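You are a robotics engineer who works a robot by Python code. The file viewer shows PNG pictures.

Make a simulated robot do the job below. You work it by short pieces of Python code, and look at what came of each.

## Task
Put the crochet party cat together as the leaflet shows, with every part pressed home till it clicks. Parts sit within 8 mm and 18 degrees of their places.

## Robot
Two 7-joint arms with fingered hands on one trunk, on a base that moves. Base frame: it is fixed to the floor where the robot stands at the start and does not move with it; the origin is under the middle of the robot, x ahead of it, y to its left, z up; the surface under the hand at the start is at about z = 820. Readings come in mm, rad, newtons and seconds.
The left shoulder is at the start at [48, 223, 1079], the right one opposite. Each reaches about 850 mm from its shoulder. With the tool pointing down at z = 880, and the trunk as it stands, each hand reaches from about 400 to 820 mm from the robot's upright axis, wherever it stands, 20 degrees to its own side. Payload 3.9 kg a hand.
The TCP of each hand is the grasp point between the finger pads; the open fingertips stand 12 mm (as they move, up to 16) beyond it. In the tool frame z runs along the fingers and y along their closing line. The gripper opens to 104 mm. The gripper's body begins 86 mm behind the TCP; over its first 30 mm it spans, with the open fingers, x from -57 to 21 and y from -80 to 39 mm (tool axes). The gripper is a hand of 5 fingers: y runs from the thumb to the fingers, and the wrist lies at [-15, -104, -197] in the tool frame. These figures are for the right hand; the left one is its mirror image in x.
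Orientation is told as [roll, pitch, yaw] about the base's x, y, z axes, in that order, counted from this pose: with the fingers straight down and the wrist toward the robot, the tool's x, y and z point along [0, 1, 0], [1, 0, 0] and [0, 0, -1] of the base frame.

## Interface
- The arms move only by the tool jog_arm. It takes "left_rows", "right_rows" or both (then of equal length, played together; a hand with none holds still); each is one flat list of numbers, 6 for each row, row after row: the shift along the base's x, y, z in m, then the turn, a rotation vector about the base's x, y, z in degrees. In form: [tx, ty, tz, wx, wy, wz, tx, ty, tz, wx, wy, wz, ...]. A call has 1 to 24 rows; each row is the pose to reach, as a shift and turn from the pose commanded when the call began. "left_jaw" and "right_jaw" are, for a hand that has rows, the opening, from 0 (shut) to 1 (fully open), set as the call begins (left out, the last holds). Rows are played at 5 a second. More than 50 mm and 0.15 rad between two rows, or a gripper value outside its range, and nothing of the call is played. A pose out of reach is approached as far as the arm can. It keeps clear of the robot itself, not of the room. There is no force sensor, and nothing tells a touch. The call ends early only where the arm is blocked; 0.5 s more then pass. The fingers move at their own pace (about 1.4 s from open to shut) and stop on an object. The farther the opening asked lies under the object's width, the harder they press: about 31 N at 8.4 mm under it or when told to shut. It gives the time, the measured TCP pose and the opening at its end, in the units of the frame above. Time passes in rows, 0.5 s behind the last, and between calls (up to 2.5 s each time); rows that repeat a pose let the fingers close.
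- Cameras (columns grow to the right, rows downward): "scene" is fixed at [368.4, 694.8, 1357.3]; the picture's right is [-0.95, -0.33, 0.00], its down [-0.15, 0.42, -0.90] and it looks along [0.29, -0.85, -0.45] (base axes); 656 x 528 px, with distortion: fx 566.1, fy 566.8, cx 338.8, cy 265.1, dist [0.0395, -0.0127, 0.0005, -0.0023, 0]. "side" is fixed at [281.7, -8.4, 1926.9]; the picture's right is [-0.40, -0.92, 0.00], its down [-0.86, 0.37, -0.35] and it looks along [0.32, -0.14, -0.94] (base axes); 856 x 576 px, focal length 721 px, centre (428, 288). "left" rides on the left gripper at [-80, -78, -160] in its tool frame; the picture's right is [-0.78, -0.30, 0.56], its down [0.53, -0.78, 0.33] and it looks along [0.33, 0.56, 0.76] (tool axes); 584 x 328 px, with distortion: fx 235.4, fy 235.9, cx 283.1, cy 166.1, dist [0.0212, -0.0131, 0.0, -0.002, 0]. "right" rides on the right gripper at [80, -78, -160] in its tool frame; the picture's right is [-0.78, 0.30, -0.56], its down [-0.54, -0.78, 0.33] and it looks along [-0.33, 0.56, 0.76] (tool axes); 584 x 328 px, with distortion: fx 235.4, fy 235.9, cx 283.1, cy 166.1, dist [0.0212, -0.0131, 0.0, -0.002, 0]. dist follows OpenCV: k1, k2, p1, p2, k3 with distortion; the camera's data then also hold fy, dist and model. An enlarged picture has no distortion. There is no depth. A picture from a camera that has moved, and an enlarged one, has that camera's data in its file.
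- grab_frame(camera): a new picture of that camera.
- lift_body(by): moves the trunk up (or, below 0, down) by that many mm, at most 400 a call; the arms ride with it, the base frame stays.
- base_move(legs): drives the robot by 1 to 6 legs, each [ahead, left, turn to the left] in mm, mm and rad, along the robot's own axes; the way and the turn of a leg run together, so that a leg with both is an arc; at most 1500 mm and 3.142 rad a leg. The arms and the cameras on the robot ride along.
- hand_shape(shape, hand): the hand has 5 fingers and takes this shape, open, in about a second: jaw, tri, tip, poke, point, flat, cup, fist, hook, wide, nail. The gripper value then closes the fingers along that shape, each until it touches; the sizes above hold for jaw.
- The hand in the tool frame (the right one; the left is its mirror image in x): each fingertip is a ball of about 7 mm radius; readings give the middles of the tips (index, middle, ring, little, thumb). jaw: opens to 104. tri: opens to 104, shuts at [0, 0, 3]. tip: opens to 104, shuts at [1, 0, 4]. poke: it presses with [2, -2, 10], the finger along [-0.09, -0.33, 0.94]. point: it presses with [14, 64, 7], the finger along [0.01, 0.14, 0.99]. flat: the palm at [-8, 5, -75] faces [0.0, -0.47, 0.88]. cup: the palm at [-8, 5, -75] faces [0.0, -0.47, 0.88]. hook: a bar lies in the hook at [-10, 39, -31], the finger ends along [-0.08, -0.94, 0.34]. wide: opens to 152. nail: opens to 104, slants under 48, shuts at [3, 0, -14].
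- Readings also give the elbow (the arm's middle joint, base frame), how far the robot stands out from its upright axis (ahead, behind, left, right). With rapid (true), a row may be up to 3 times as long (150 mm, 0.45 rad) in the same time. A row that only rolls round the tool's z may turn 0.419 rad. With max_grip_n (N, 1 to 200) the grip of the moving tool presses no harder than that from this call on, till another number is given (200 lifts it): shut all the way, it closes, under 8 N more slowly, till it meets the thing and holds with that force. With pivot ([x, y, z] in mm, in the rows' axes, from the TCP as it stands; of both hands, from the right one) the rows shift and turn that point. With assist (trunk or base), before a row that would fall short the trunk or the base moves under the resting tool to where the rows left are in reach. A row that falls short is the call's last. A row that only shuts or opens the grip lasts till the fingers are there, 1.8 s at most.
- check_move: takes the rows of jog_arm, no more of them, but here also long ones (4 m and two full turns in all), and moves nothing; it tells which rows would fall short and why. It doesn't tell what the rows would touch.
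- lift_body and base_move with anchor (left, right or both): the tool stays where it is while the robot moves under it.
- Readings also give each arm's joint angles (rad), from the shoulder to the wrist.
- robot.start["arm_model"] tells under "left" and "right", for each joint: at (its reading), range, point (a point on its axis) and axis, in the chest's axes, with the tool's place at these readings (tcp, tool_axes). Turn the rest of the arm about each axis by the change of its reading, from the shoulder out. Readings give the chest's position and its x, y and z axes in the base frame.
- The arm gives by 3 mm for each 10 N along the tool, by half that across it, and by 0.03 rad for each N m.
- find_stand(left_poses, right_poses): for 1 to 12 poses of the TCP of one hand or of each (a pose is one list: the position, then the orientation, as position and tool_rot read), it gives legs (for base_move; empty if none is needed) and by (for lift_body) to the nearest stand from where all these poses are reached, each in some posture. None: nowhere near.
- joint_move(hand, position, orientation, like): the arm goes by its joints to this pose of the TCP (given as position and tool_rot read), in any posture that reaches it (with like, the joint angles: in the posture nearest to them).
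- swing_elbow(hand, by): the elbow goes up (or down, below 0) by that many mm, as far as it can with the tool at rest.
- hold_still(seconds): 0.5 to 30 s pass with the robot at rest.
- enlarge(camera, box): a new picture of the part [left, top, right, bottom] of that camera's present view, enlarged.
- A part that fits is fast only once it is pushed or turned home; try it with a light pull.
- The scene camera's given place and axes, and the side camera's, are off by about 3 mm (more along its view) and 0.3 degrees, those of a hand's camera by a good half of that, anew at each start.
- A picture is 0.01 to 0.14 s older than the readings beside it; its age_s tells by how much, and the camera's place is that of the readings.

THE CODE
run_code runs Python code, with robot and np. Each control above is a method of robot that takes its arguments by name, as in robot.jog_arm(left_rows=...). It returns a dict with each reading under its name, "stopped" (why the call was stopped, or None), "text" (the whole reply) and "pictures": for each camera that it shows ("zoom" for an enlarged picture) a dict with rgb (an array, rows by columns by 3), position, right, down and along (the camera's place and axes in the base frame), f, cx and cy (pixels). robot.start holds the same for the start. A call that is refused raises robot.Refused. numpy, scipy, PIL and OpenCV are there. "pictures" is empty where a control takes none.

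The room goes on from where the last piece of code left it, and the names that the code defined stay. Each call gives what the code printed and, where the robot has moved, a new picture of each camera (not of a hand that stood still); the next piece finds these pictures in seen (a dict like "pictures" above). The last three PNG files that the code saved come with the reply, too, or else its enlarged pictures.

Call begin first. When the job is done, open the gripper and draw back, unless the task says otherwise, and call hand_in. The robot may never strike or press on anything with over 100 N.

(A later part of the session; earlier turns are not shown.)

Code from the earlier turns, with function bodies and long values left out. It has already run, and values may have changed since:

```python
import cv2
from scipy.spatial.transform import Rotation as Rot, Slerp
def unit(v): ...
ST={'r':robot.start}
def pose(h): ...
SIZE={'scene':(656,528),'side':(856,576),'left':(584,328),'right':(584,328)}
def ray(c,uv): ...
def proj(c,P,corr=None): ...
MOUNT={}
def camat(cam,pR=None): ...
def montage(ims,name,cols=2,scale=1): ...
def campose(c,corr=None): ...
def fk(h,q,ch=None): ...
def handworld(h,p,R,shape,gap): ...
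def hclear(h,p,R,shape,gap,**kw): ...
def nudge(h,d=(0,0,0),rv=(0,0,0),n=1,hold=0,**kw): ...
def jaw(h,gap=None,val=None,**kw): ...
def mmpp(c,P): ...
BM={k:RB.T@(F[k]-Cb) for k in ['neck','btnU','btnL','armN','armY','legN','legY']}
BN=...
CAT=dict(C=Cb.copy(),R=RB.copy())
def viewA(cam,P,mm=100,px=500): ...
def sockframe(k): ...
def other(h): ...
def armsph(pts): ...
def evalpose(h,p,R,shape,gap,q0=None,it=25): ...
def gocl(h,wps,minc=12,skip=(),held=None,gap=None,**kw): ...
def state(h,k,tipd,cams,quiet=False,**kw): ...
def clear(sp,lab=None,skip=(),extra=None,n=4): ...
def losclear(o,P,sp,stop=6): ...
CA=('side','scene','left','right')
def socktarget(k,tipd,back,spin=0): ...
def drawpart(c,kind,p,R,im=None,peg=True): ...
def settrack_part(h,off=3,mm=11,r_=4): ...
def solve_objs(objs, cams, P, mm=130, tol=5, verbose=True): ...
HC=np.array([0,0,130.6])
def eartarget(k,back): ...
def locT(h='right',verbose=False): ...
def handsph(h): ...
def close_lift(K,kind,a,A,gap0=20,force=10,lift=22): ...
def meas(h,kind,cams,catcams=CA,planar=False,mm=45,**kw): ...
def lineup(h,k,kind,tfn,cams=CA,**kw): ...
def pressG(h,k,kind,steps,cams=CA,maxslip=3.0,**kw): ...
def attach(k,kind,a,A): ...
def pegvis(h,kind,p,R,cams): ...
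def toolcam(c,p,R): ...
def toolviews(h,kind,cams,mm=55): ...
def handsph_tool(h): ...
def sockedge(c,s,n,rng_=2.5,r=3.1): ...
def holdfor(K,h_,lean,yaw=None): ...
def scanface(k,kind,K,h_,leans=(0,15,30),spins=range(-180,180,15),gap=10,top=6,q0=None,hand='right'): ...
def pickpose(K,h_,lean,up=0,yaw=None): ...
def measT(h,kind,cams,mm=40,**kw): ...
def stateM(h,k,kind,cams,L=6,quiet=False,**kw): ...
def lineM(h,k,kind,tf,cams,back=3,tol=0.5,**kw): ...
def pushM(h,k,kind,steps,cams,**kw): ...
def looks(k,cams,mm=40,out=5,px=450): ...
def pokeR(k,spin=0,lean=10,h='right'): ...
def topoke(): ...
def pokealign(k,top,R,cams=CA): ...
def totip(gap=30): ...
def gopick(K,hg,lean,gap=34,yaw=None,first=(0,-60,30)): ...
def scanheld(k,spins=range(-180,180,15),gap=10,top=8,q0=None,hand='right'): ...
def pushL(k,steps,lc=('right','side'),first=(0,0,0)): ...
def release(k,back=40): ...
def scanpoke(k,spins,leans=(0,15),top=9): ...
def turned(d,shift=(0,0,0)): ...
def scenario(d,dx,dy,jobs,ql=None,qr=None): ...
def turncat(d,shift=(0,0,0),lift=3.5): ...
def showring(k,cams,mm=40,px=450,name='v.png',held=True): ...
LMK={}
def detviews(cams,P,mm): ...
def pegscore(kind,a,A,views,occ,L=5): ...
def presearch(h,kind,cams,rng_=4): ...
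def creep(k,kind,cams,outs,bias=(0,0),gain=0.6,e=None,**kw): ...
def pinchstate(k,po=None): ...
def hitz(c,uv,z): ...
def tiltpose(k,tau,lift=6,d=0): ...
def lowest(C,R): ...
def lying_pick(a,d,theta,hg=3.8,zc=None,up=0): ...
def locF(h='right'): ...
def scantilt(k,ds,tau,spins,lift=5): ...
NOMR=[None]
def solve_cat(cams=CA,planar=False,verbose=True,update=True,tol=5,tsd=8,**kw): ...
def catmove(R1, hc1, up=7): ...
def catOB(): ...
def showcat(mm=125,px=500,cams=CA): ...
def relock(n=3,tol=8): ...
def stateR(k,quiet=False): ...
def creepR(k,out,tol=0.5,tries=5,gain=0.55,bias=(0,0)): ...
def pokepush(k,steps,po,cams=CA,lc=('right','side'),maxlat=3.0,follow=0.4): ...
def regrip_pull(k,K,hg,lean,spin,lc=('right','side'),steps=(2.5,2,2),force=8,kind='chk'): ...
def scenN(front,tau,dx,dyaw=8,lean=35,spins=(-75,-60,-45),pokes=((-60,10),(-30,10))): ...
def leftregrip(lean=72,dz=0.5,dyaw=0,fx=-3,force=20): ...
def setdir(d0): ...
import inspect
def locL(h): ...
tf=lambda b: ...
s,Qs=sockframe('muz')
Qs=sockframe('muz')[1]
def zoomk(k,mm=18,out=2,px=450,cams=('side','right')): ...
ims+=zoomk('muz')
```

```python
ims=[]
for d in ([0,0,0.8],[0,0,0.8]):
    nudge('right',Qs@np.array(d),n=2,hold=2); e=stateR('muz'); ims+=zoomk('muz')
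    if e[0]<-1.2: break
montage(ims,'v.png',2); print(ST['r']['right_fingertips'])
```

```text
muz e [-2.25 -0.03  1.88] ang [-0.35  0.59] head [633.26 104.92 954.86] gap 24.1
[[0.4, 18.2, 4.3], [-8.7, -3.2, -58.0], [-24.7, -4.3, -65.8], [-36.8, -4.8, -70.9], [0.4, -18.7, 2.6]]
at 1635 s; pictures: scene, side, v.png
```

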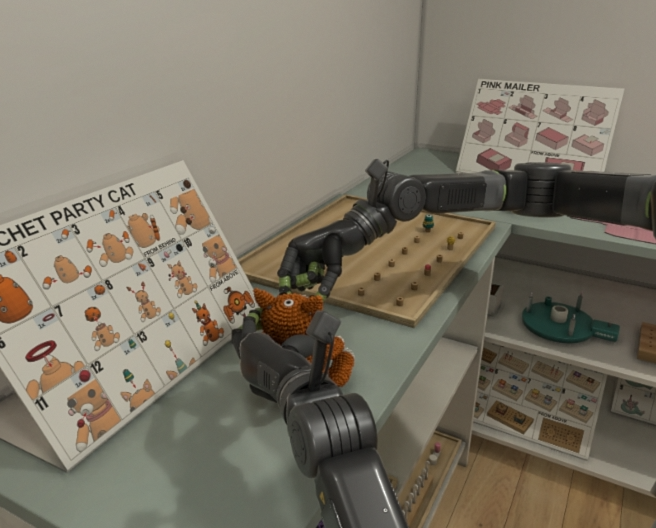

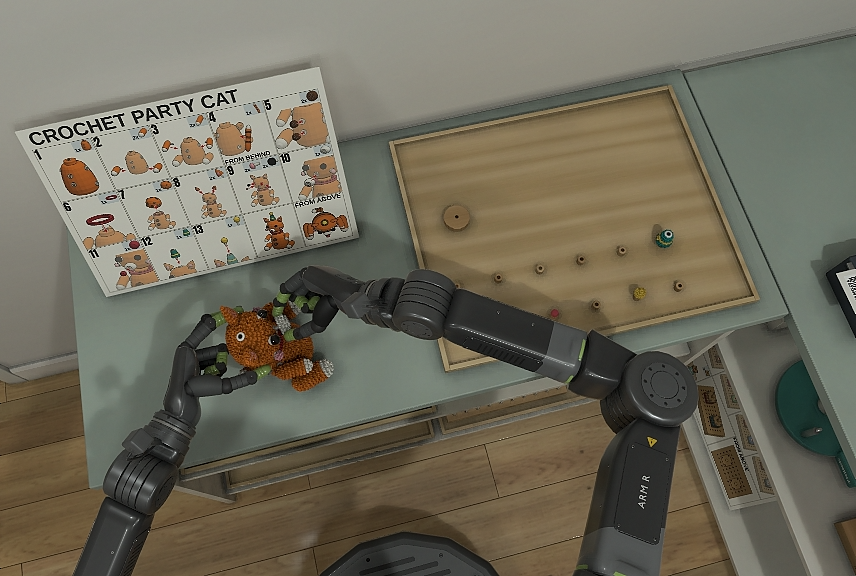

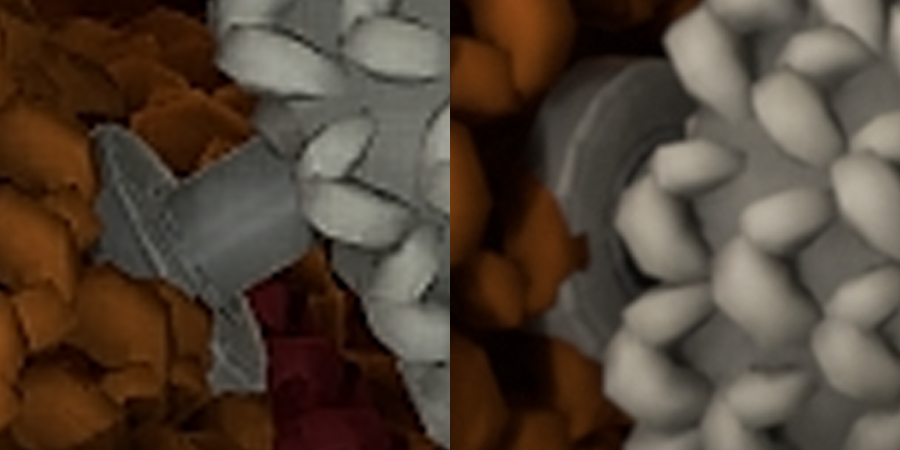

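```python
pushL('muz',(2,2,2,2)); print(ST['r']['right_fingertips'])
```

```text
2 e(rigid) [-3.29 -0.73  2.35] head [633.63 105.24 954.68] gap 24.8
4 e(rigid) [-5.45 -0.6   2.29] head [633.93 105.54 954.81] gap 25.5
6 e(rigid) [-8.02 -0.22  1.79] head [633.7  105.29 954.83] gap 25.0
8 e(rigid) [-7.91 -0.87  2.43] head [633.38 105.87 954.72] gap 25.0
[[0.4, 18.2, 4.3], [-8.7, -3.2, -58.0], [-24.7, -4.3, -65.8], [-36.8, -4.8, -70.9], [-0.3, -19.7, 3.2]]
at 1638 s; pictures: scene, right, side, v.png
```

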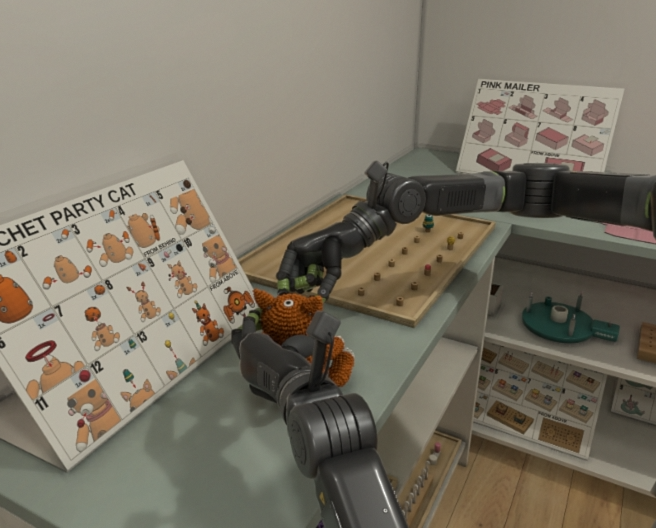

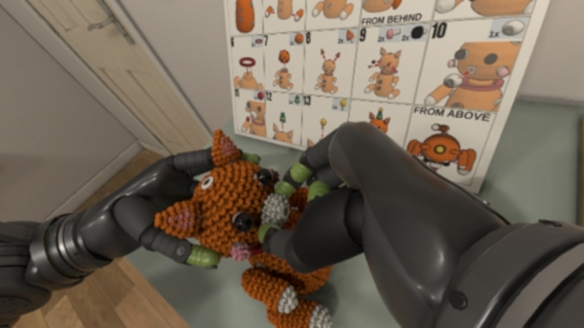

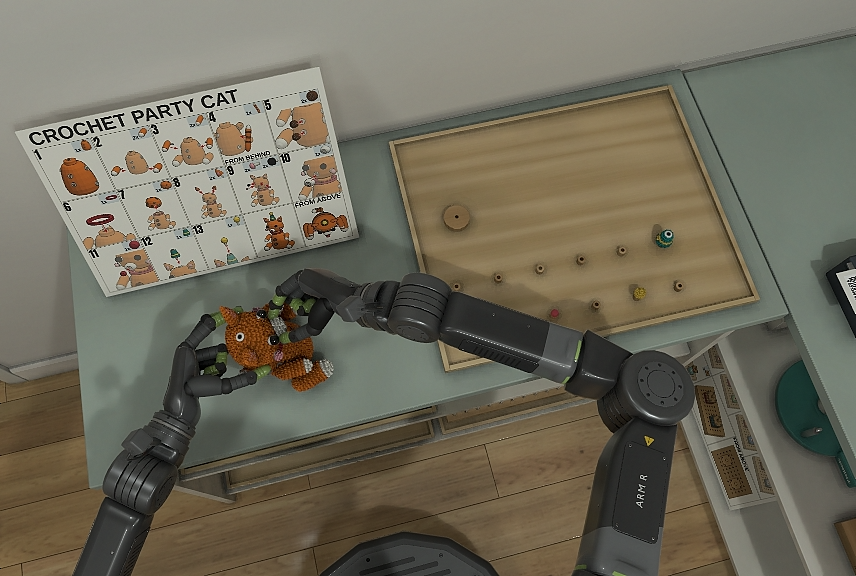

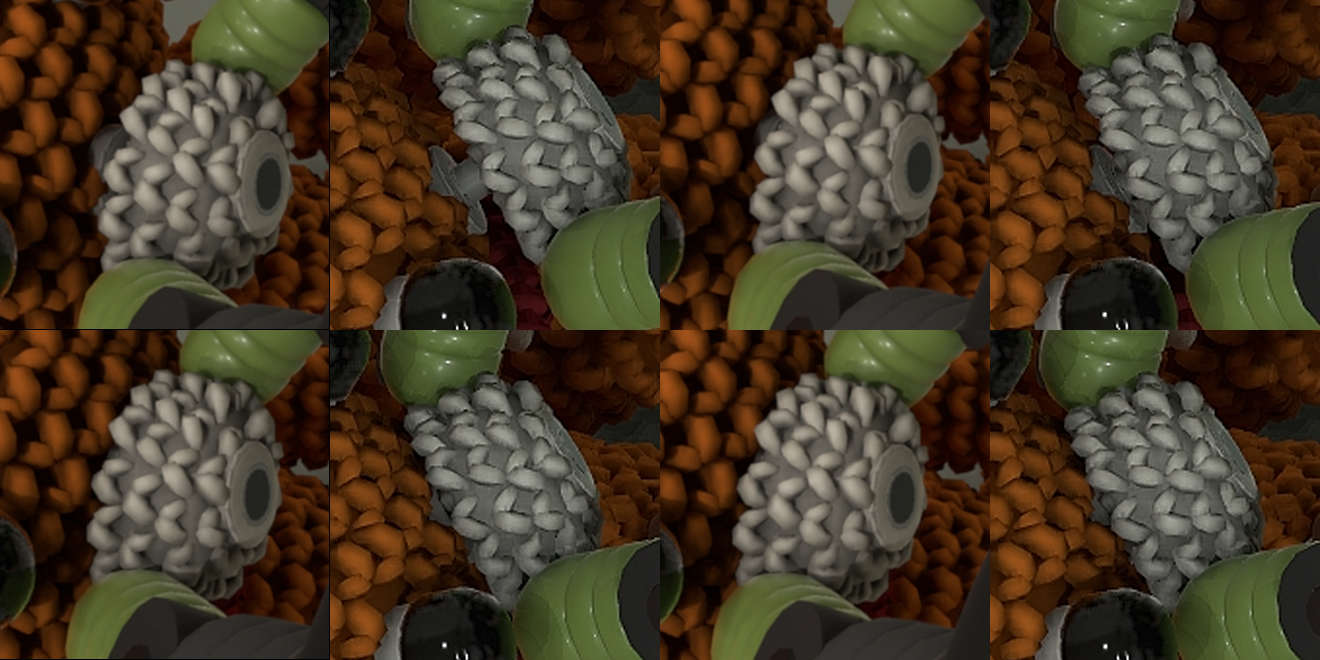

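```python
settrack_part('right',off=-6,mm=14,r_=9)
tot=pressG('right','muz','muz',(2,2,2,1.5,1.5),maxslip=3.5); print(ST['r']['right_fingertips'])
montage(looks('muz',('right','side'),mm=50,out=8),'v.png',2)
```

```text
2.0 muz e [-8.74  0.32  1.89] slip [-0.05 -0.02 -0.01] head along n -1.31 gap 25.0 tips 23.9
  4.0 muz e [-8.04 -0.64  2.28] slip [-0.11  0.13 -0.15] head along n -1.84 gap 25.2 tips 23.9
  6.0 muz e [-10.32   2.35   3.48] slip [-0.27  0.16 -0.23] head along n -3.10 gap 25.2 tips 23.9
  7.5 muz e [-7.64 -0.86  2.83] slip [-0.33  0.15 -0.26] head along n -3.63 gap 25.3 tips 23.9
  9.0 muz e [-7.95 -0.55  2.65] slip [-0.48  0.18 -0.34] head along n -4.12 gap 25.3 tips 23.9
[[0.4, 18.2, 4.3], [-8.7, -3.2, -58.0], [-24.7, -4.3, -65.8], [-36.8, -4.8, -70.9], [-0.3, -19.7, 3.2]]
at 1641 s; pictures: scene, right, left, side, v.png
```

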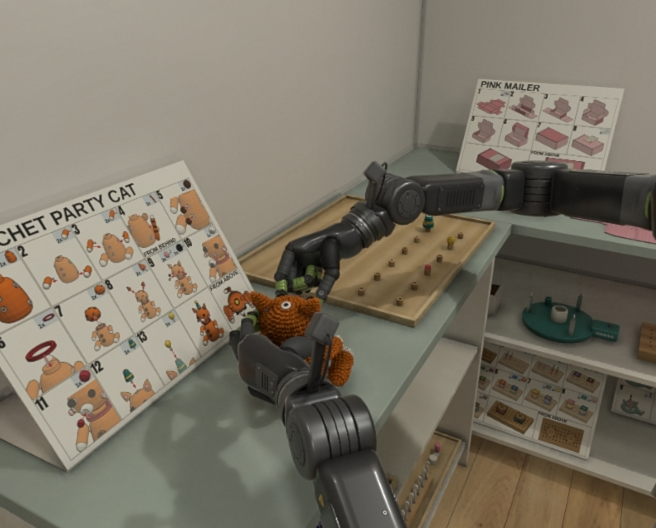

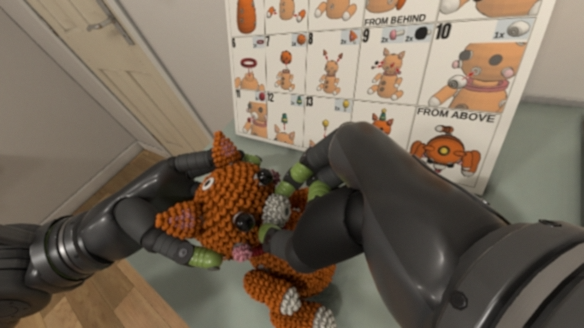

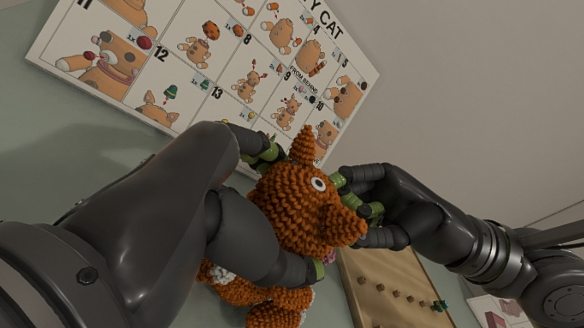

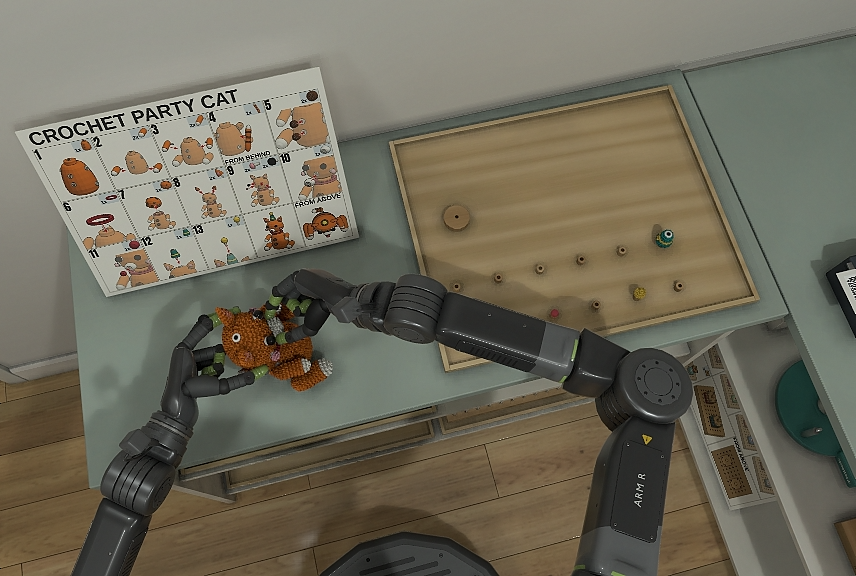

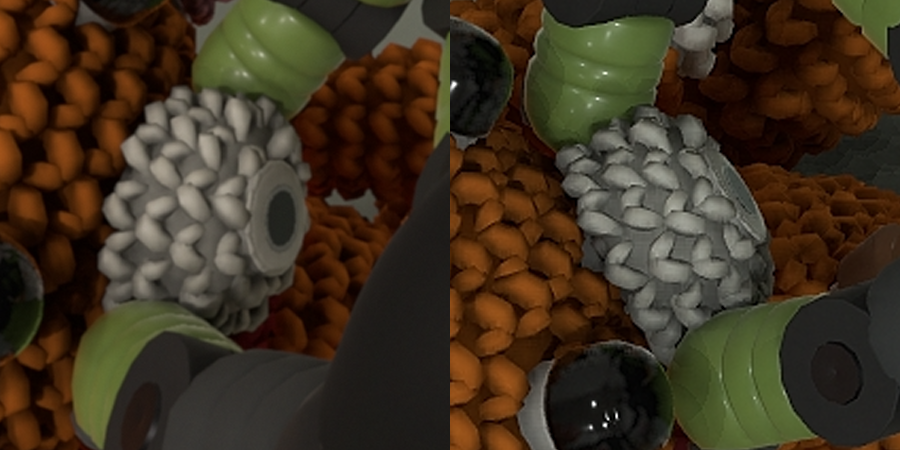

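```python
tot+=pressG('right','muz','muz',(2.5,),maxslip=3.5)
ims=looks('muz',('side',),mm=45,out=8,px=400)
n=sockframe('muz')[1][:,0]
for st in (7,6.5,2,2,1.5):
    nudge('right',n*st,n=max(1,int(st/1.5)),hold=2); e,sh=state('right','muz',9.3,CA,quiet=True); print(st,e,sh,CAT['C']+CAT['R']@HC)
    ims+=looks('muz',('side',),mm=45,out=8,px=400)
montage(ims,'v.png',3)
```

```text
2.5 muz e [-8.93  1.16  4.71] slip [-0.64  0.31 -0.51] head along n -1.32 gap 25.2 tips 24.3
7 [-7.34 -0.92  2.85] [-0.71  0.02 -0.32] [634.46 108.86 954.65]
6.5 [-5.82 -1.17  1.41] [-0.31 -0.29  0.08] [633.77 108.39 956.1 ]
2 [-6.26 -1.17 -0.55] [-0.09 -0.36  0.22] [633.25 108.03 956.96]
2 [-4.91  0.15 -3.53] [ 0.02 -0.38  0.28] [632.88 106.21 958.68]
1.5 [-6.69 -2.23 -0.71] [ 0.19 -0.3   0.3 ] [634.1  105.73 958.26]
at 1647 s; pictures: scene, right, left, side, v.png
```

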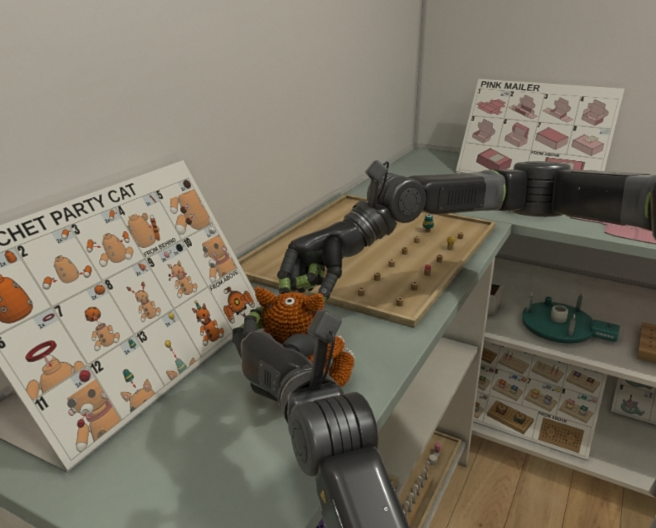

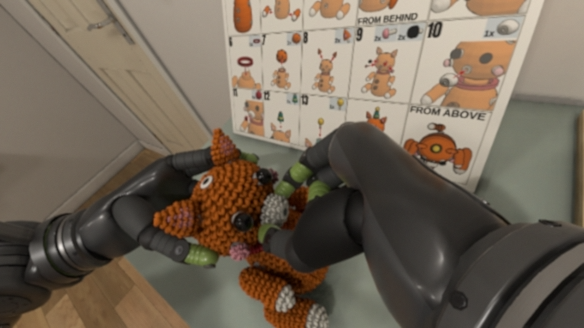

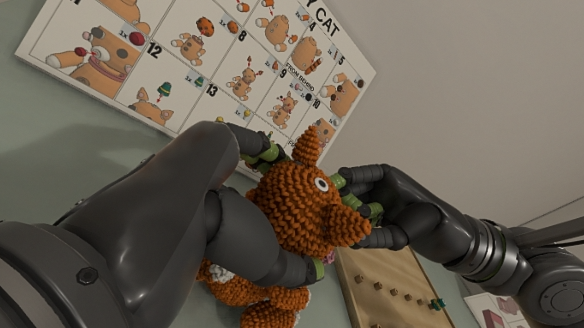

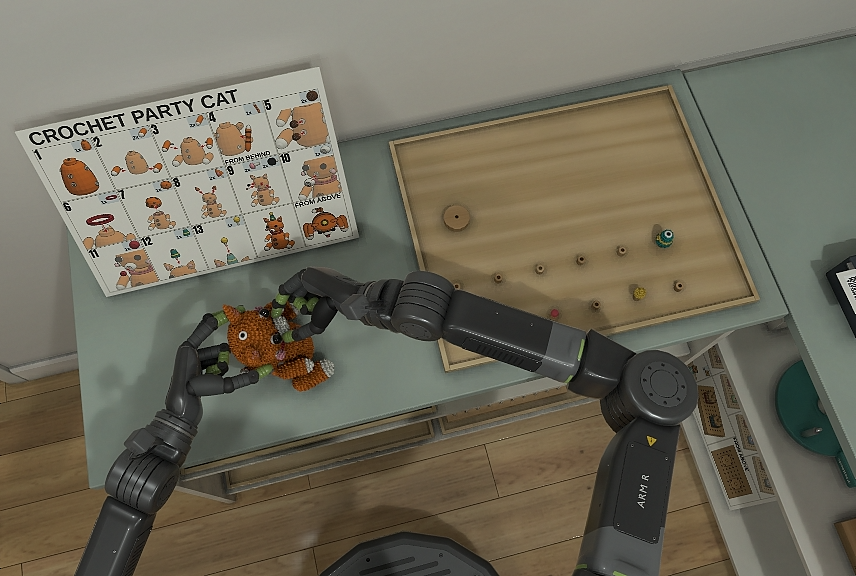

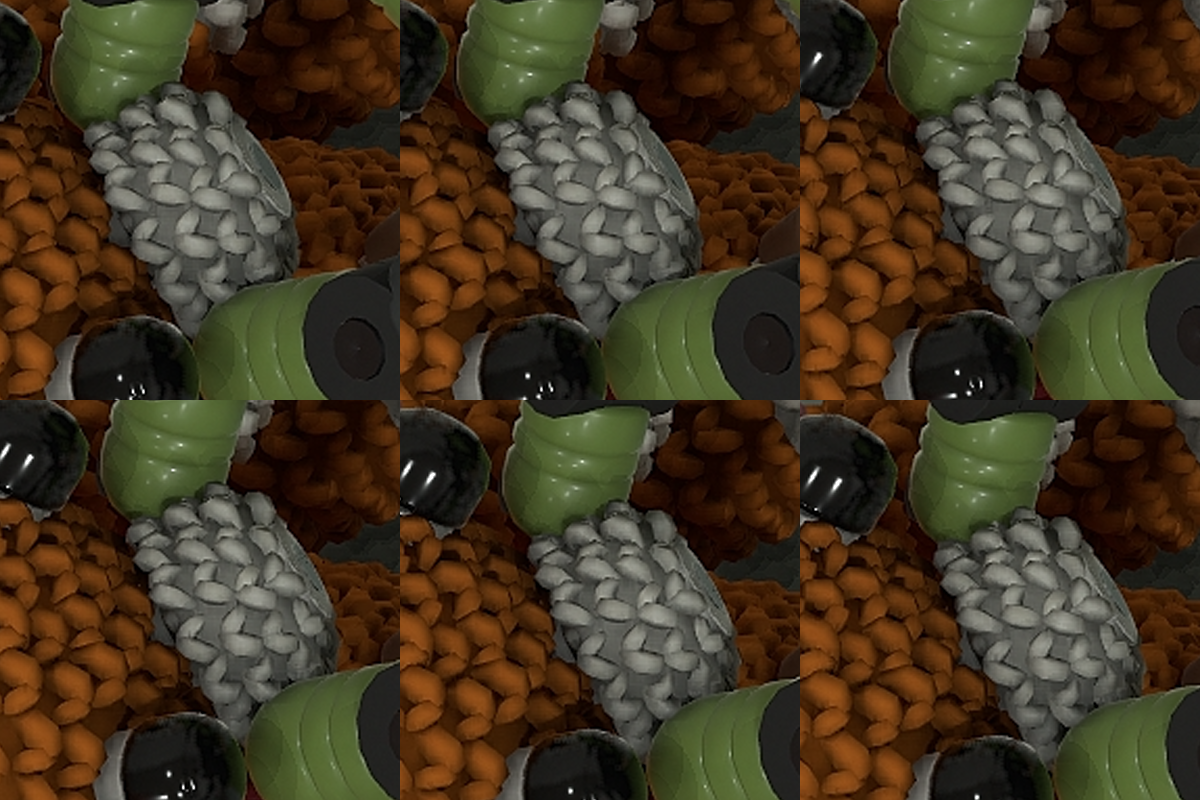

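```python
nudge('right',-n*4.5,n=3,hold=2)
jaw('right',gap=32,max_grip_n=10); jaw('right',gap=40)
nudge('right',n*10,n=4); nudge('right',n*25,n=3,hold=2)
BM['muz']=np.array([33.7,0.15,121.1])
hc=np.array([633.2,105.0,954.8]); CAT.update(R=NOMR[0].copy()); CAT['C']=hc-CAT['R']@HC
relock(3); showcat()
```

```text
right gap 32.0 [[0.1, 22.5, 4.1], [-8.7, -3.2, -58.0], [-24.7, -4.3, -65.8], [-36.8, -4.8, -70.9], [0.0, -22.6, 1.6]]
right gap 40.6 [[-0.1, 26.8, 4.4], [-8.1, -3.5, -48.5], [-25.0, -6.7, -56.2], [-36.0, -8.8, -62.3], [-0.5, -27.4, 3.6]]
obj 0 [637.18  68.67 829.28] yaw -85.3 tilt [-1.66 15.66] moved [ 0.09 -1.17  0.19] {'side': ['hat', 'eyeYc', 'eyeNc'], 'scene': ['hat'], 'left': ['hat'], 'right': ['hat', 'eyeYc', 'eyeNc']}
rms 0.04
obj 0 [637.25  68.45 829.33] yaw -85.3 tilt [-1.69 15.72] moved [ 0.07 -0.22  0.05] {'side': ['hat', 'eyeYc', 'eyeNc'], 'scene': ['hat'], 'left': ['hat'], 'right': ['hat', 'eyeYc', 'eyeNc']}
rms 0.07
obj 0 [636.92  68.56 829.31] yaw -85.2 tilt [-1.58 15.69] moved [-0.33  0.11 -0.02] {'side': ['hat', 'eyeYc', 'eyeNc'], 'scene': ['hat'], 'left': ['hat'], 'right': ['hat', 'eyeYc', 'eyeNc']}
rms 0.06
at 1652 s; pictures: scene, right, side, v.png
```

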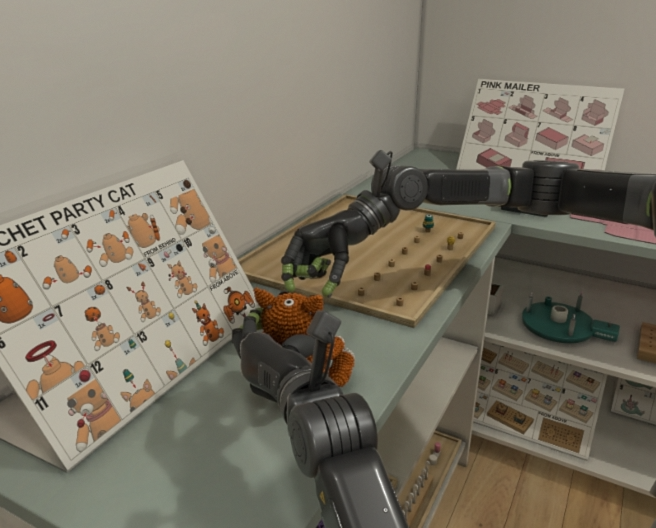

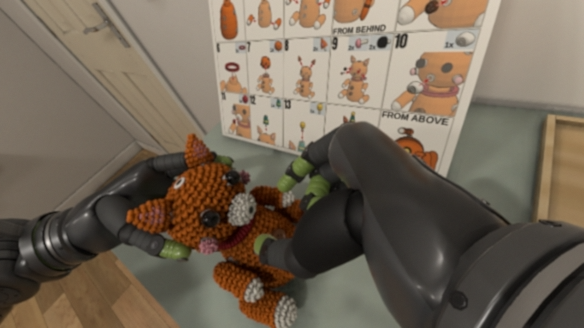

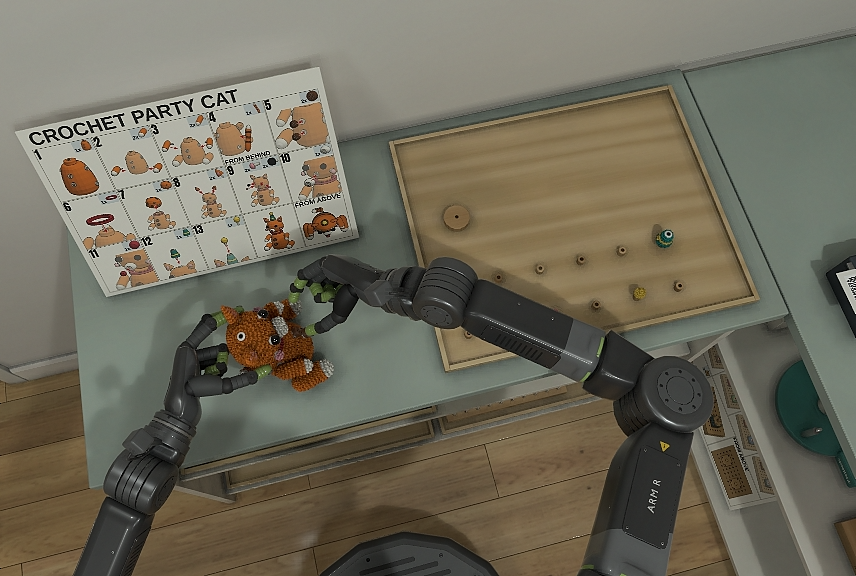

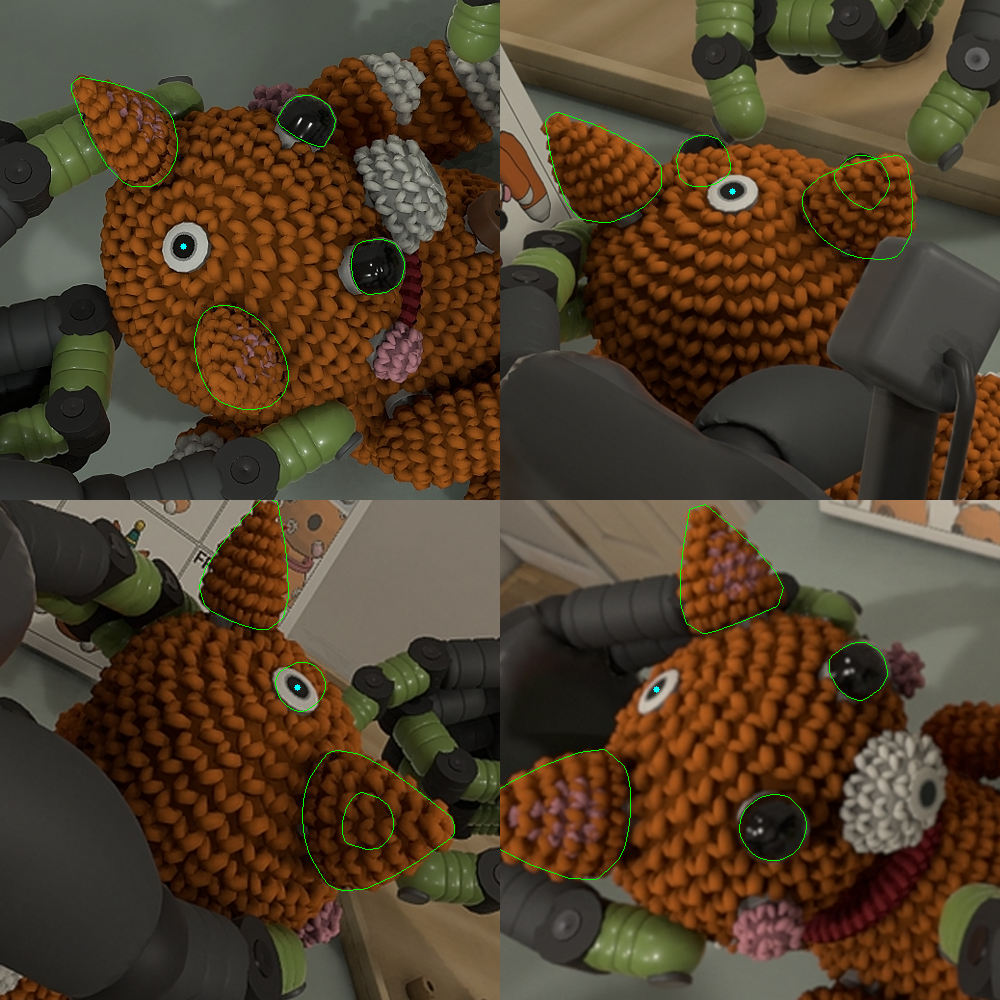

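```python
attach('muz','muz',*socktarget('muz',9.3,-9.3,-90))
import types
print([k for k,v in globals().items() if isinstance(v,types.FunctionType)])
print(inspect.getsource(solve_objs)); print(LMK)
```

```text
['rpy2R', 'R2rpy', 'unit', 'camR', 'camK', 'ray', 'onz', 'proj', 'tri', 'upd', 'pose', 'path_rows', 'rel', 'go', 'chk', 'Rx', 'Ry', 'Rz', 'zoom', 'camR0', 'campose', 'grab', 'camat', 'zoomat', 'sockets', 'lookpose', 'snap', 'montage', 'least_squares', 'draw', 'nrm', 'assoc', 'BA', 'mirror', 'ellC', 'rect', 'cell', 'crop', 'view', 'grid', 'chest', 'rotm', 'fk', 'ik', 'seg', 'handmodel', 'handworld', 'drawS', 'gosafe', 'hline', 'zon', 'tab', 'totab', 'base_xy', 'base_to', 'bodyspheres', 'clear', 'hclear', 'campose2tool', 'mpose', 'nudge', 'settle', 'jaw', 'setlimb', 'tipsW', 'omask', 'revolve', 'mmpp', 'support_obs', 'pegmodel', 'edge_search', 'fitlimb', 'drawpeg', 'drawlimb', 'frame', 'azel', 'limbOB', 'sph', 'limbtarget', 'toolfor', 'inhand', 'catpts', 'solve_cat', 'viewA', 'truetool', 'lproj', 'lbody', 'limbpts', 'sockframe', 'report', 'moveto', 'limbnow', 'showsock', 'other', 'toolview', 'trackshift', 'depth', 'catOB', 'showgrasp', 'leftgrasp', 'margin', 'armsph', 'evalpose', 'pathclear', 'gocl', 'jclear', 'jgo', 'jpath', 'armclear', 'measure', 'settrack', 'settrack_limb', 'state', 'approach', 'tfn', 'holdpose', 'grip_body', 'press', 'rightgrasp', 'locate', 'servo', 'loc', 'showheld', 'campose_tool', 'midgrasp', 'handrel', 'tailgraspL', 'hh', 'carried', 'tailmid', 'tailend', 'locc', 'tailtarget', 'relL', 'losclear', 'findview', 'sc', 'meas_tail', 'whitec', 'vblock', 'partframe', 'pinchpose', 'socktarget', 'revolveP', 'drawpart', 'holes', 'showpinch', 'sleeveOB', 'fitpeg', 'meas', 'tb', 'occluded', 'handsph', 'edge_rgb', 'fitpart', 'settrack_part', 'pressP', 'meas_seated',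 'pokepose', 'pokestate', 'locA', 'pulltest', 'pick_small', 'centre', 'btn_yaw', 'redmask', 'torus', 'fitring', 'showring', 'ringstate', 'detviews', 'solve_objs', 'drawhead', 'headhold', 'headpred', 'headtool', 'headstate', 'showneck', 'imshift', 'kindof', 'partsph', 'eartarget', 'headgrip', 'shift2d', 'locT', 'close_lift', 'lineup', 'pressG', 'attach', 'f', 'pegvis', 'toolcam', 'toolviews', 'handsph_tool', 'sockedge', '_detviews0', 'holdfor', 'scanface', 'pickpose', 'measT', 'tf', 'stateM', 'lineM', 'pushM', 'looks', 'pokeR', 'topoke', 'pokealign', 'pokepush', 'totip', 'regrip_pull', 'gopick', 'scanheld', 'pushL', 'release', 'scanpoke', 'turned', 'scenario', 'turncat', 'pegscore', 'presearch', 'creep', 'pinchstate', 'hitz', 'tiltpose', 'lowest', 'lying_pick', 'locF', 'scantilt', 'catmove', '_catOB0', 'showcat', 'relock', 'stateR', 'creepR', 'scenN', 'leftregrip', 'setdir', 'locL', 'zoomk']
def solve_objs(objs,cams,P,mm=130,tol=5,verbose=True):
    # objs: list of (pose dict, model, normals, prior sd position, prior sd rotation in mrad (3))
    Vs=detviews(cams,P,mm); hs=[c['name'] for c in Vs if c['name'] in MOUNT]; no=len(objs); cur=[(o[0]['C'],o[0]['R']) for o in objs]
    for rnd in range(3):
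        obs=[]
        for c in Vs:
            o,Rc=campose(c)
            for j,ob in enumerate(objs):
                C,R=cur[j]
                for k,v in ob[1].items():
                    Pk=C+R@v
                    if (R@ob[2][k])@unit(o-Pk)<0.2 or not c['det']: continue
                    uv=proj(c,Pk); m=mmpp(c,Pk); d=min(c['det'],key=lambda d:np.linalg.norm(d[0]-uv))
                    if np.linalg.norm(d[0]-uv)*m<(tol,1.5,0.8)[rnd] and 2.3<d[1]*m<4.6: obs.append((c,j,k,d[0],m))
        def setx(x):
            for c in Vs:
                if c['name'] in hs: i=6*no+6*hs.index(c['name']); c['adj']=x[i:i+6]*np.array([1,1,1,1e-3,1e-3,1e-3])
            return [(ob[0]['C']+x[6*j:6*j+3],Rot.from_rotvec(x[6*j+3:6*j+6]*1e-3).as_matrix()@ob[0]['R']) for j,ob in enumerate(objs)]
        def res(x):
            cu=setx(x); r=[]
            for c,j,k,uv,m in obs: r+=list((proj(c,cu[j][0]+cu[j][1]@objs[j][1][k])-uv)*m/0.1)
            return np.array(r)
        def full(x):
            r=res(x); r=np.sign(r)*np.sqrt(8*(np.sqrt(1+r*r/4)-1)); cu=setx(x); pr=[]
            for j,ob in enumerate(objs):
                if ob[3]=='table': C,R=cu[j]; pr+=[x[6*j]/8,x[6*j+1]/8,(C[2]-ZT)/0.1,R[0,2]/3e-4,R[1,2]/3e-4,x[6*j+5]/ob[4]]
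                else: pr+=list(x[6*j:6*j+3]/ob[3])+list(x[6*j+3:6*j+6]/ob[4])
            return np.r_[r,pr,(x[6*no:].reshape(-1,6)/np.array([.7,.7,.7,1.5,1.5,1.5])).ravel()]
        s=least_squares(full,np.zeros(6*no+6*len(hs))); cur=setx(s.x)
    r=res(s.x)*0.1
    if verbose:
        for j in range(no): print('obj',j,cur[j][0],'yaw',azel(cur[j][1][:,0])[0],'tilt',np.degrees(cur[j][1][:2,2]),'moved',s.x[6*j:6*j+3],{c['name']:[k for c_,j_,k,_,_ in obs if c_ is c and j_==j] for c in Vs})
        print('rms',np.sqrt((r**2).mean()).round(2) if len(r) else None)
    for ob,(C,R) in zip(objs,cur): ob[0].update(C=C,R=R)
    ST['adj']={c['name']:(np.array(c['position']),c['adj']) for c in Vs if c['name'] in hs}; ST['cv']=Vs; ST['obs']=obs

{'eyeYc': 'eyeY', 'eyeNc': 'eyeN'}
at 1652 s; pictures: none, as the robot has not moved
```

```python
BM['nose']=BM['muz']+BN['muz']*15.4; BN['nose']=BN['muz'].copy()
def viewsearch(h,P,want,dist=(120,220),N=4000,maxrot=50,minc=25,top=3,seed=0,shape=None,gap=None,extra_t=()):
    rng=np.random.default_rng(seed); p0,Ra=pose(h); shape=shape or ST['r'][h+'_shape']; gap=ST['r'][h+'_finger_gap'] if gap is None else gap
    o_='left' if h=='right' else 'right'; ex_={'other':np.vstack([other(h),armsph(fk(o_,ST['r'][o_+'_joint angles'])[2])[-12:]])}
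    hm,lab=handworld(h,np.zeros(3),np.eye(3),shape,gap); keep=np.array([l!='cam' for l in lab]); W_,H_=SIZE[h]; c=[]
    for i in range(N):
        rv=unit(rng.normal(size=3))*np.radians(maxrot)*rng.uniform()**0.5; R=Rot.from_rotvec(rv).as_matrix()@Ra
        d=unit(unit(want)+rng.normal(size=3)*0.12); o=P+d*rng.uniform(*dist); p=o-R@MOUNT[h][0]
        cc=camat(h,(p,R)); oc,Rc=campose(cc); own=np.c_[hm[keep,:3]@R.T+p,hm[keep,3]]; ok=True
        for T in [P]+list(extra_t):
            if ((T-oc)@Rc)[2]<60: ok=False;break
            uv=proj(cc,T)
            if not(50<uv[0]<W_-50 and 45<uv[1]<H_-45) or losclear(oc,T,own)<16: ok=False;break
        if ok: c.append((np.degrees(np.arccos(d@unit(want)))+np.degrees(np.linalg.norm(rv))*0.15,p,R))
    c.sort(key=lambda x:x[0]); out=[]
    for s_,p,R in c[:150]:
        cl=hclear(h,p,R,shape,gap,extra=ex_,n=1)[0]
        if cl[0]<minc: continue
        q,e,m,pts=evalpose(h,p,R,shape,gap,q0=ST['r'][h+'_joint angles'])
        if e>1 or m<0.3 or clear(armsph(pts),extra=ex_,n=1)[0][0]<minc: continue
        out.append((p,R)); print(round(s_,1),p.round(),cl,round(m,2),q.round(1))
        if len(out)>=top: break
    return out
s,Qs=sockframe('nose')
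V1=viewsearch('right',s,Qs@np.array([1,0,0.15]),maxrot=60)
V2=viewsearch('right',s,Qs@np.array([0.6,-0.8,0.15]),maxrot=70)
```

```text
7.0 [726.  24. 920.] (26.1, 'body', 'ttip') 0.64 [ 1.   0.2 -0.6  1.   2.  -0.9 -0.1]
7.5 [740.  29. 936.] (34.6, 'body', 'ttip') 0.53 [ 1.1  0.1 -0.4  0.7  2.  -1.1 -0.5]
7.6 [706. -41. 882.] (37.3, 'table', 'curl') 0.93 [ 1.1  0.5 -0.9  1.2  1.8 -0.8  0.3]
5.7 [627. -59. 878.] (39.1, 'table', 'ttip') 0.5 [ 0.8  0.8 -0.9  2.   0.2 -0.6  1.7]
6.8 [595. -16. 862.] (26.7, 'table', 'ttip') 0.66 [ 1.1  0.9 -1.3  1.8  1.3 -0.4  0.8]
7.2 [625. -32. 887.] (41.3, 'body', 'ttip') 0.55 [ 0.9  0.8 -1.   2.   0.4 -0.5  1.5]
at 1652 s; pictures: none, as the robot has not moved
```

```python
NOBS=[]
def measnose(k='nose',rng_=3.0):
    solve_cat(CA); s,Qs=sockframe(k); c=viewA('right',s,40,500); r_=sockedge(c,s,Qs[:,0],rng_=rng_)
    if r_ is None: print('no ring'); return c
    o,d=ray(c,r_[0]); NOBS.append((CAT['R'].T@(o-CAT['C']),CAT['R'].T@d)); print('offset px',(r_[0]-proj(c,s))*mmpp(c,s),'dir',Qs.T@-d); return c
p0,Ra=pose('right'); gocl('right',[(p0+n*40,Ra),V1[2]],minc=15)
c=measnose()
s,Qs=sockframe('muz'); cf=viewA('right',s+Qs[:,0]*5,90,800); im=drawpart(cf,'muz',*socktarget('muz',9.3,-9.3,-90),peg=False)
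for k in ('eyeY','eyeN'): im=drawpart(cf,'eye',*socktarget(k,9.3,-9.2),im=im,peg=False)
montage([im],'a.png',1)
```

```text
clear [(36.8, 'body', 'itip', 0), (37.3, 'table', 'curl', 8), (47.2, 'leaflet', 'curl', 8)]
right at [707.1 -37.8 879.8] err [-0.64 -2.77  2.25] [-0.06  0.19  0.1 ] gap 39.3 q [ 1.2   0.57 -1.09  1.2   1.96 -0.73  0.24]
obj 0 [636.76  67.79 829.51] yaw -85.5 tilt [-1.6  15.93] moved [-0.16 -0.77  0.2 ] {'side': ['hat', 'eyeYc', 'eyeNc'], 'scene': ['hat'], 'left': ['hat'], 'right': ['eyeNc']}
rms 0.04
offset px [-0.88  0.01] dir [ 0.97 -0.07  0.23]
at 1654 s; pictures: scene, right, side, a.png
```

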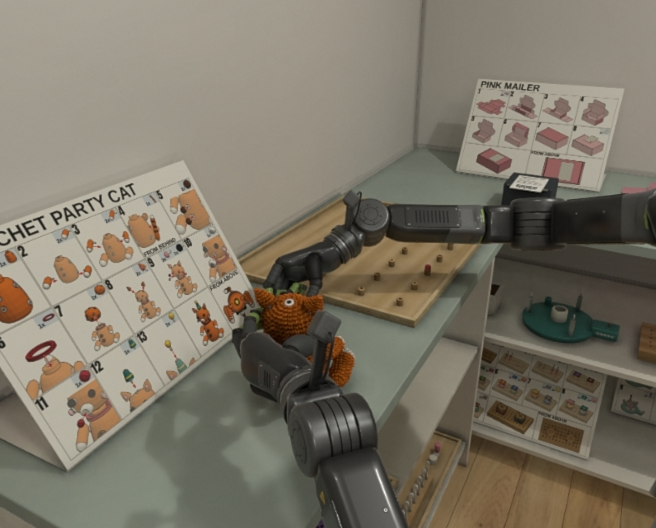

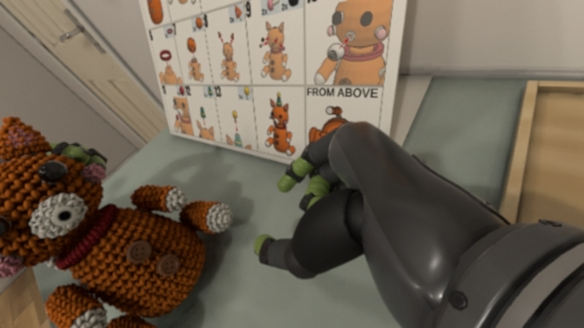

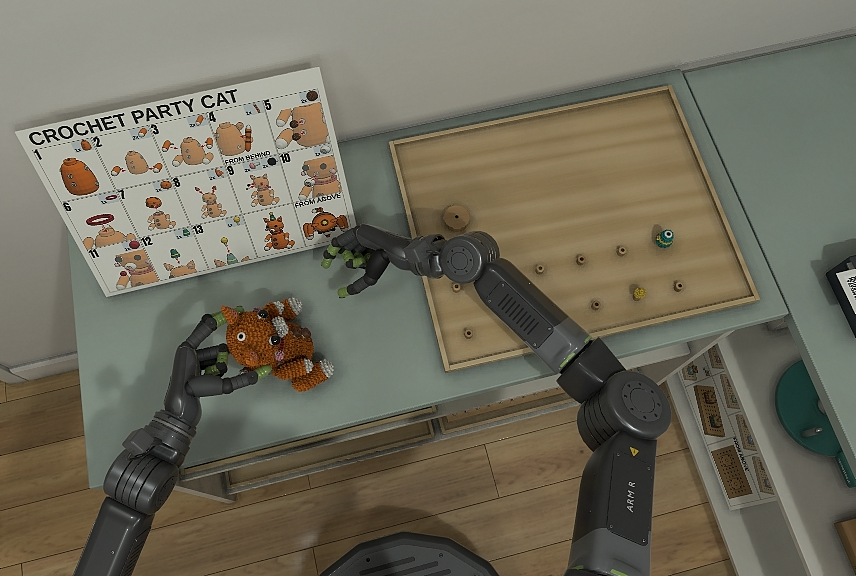

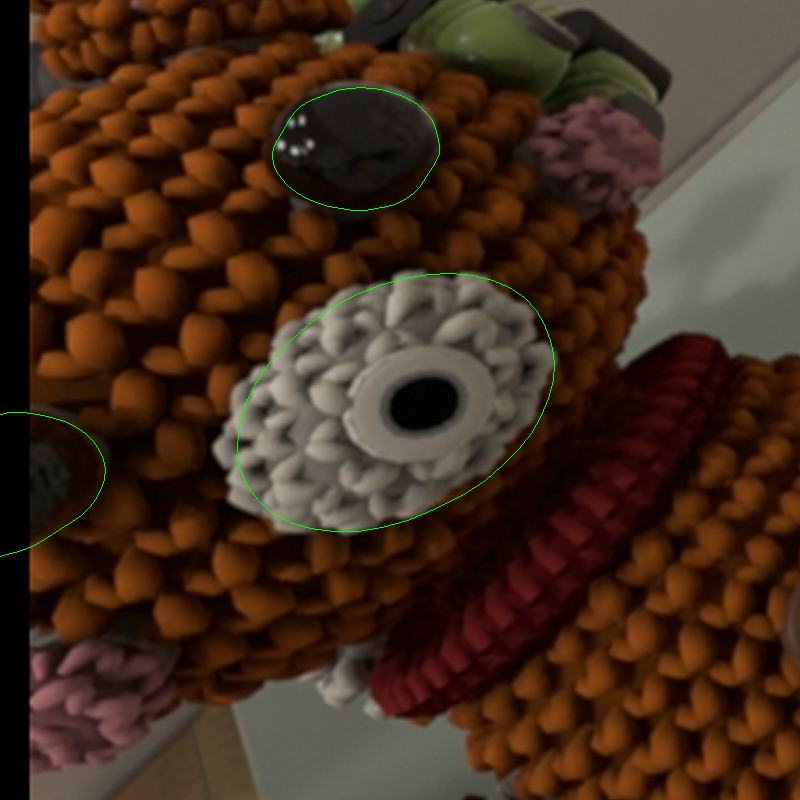

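```python
def aimcam(h,P,uv,o=None):
    cc=camat(h); oc,Rc=campose(cc); p,R=pose(h); o=oc if o is None else o
    d0=ray(cc,np.array(uv,float))[1]; d1=unit(P-o); ax=np.cross(d0,d1); Q=Rot.from_rotvec(unit(ax)*np.arcsin(np.linalg.norm(ax))).as_matrix()
    return o+Q@(p-oc),Q@R
NOBS.clear()
s,Qs=sockframe('nose'); oc=campose(camat('right'))[0]; print(Qs.T@(oc-s))
w=aimcam('right',s,(170,140),o=s+Qs@np.array([230,-10,35.])); print(hclear('right',*w,'tip',40,extra={'other':other('right')}),evalpose('right',*w,'tip',40,q0=ST['r']['right_joint angles'])[:3])
gocl('right',[w],minc=15)
c=measnose()
def rectface(cam,out=5,half=45,px=800):
    s,Qs=sockframe('muz'); c=viewA(cam,s+Qs[:,0]*out,half*3,1100); yc=CAT['R'][:,1]; zc=np.cross(Qs[:,0],yc)
    g=np.linspace(-half,half,px); Y,Z=np.meshgrid(g,-g); P=s+Qs[:,0]*out+Y[...,None]*yc+Z[...,None]*zc; uv=proj(c,P.reshape(-1,3)).reshape(px,px,2).astype(np.float32)
    im=cv2.remap(np.ascontiguousarray(c['rgb']),uv[...,0],uv[...,1],cv2.INTER_LINEAR); k=px/2/half
    cv2.ellipse(im,(px//2,px//2),(int(14.8*k),int(12*k)),0,0,360,(0,255,0),1); cv2.line(im,(0,px//2),(px,px//2),(0,255,255),1); return im
montage([rectface('right')],'a.png',1)
```

```text
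[199.66 -13.19  47.24]
[(29.7, 'table', 'curl'), (46.9, 'rim', 'palm'), (47.2, 'body', 'itip'), (55.9, 'tray', 'palm')] (array([ 1.11,  0.39, -0.74,  0.91,  2.  , -1.34, -0.02]), np.float64(0.0061138120905120195), np.float64(0.665528739472333))
clear [(29.7, 'table', 'curl', 3), (45.7, 'body', 'itip', 2), (46.9, 'rim', 'palm', 3)]
right at [649.4 -35.6 885.6] err [-0.25  2.14 -0.6 ] [-0.21 -0.    0.06] gap 39.3 q [ 1.2   0.47 -1.    0.94  2.25 -1.24 -0.08]
obj 0 [635.81  66.9  829.8 ] yaw -85.2 tilt [-1.16 16.26] moved [-0.72 -1.42  0.45] {'side': ['hat', 'eyeYc', 'eyeNc'], 'scene': ['hat'], 'left': ['hat'], 'right': ['eyeYc', 'eyeNc']}
rms 0.04
offset px [-0.31 -0.04] dir [ 0.99 -0.05  0.14]
at 1656 s; pictures: scene, right, side, a.png
```

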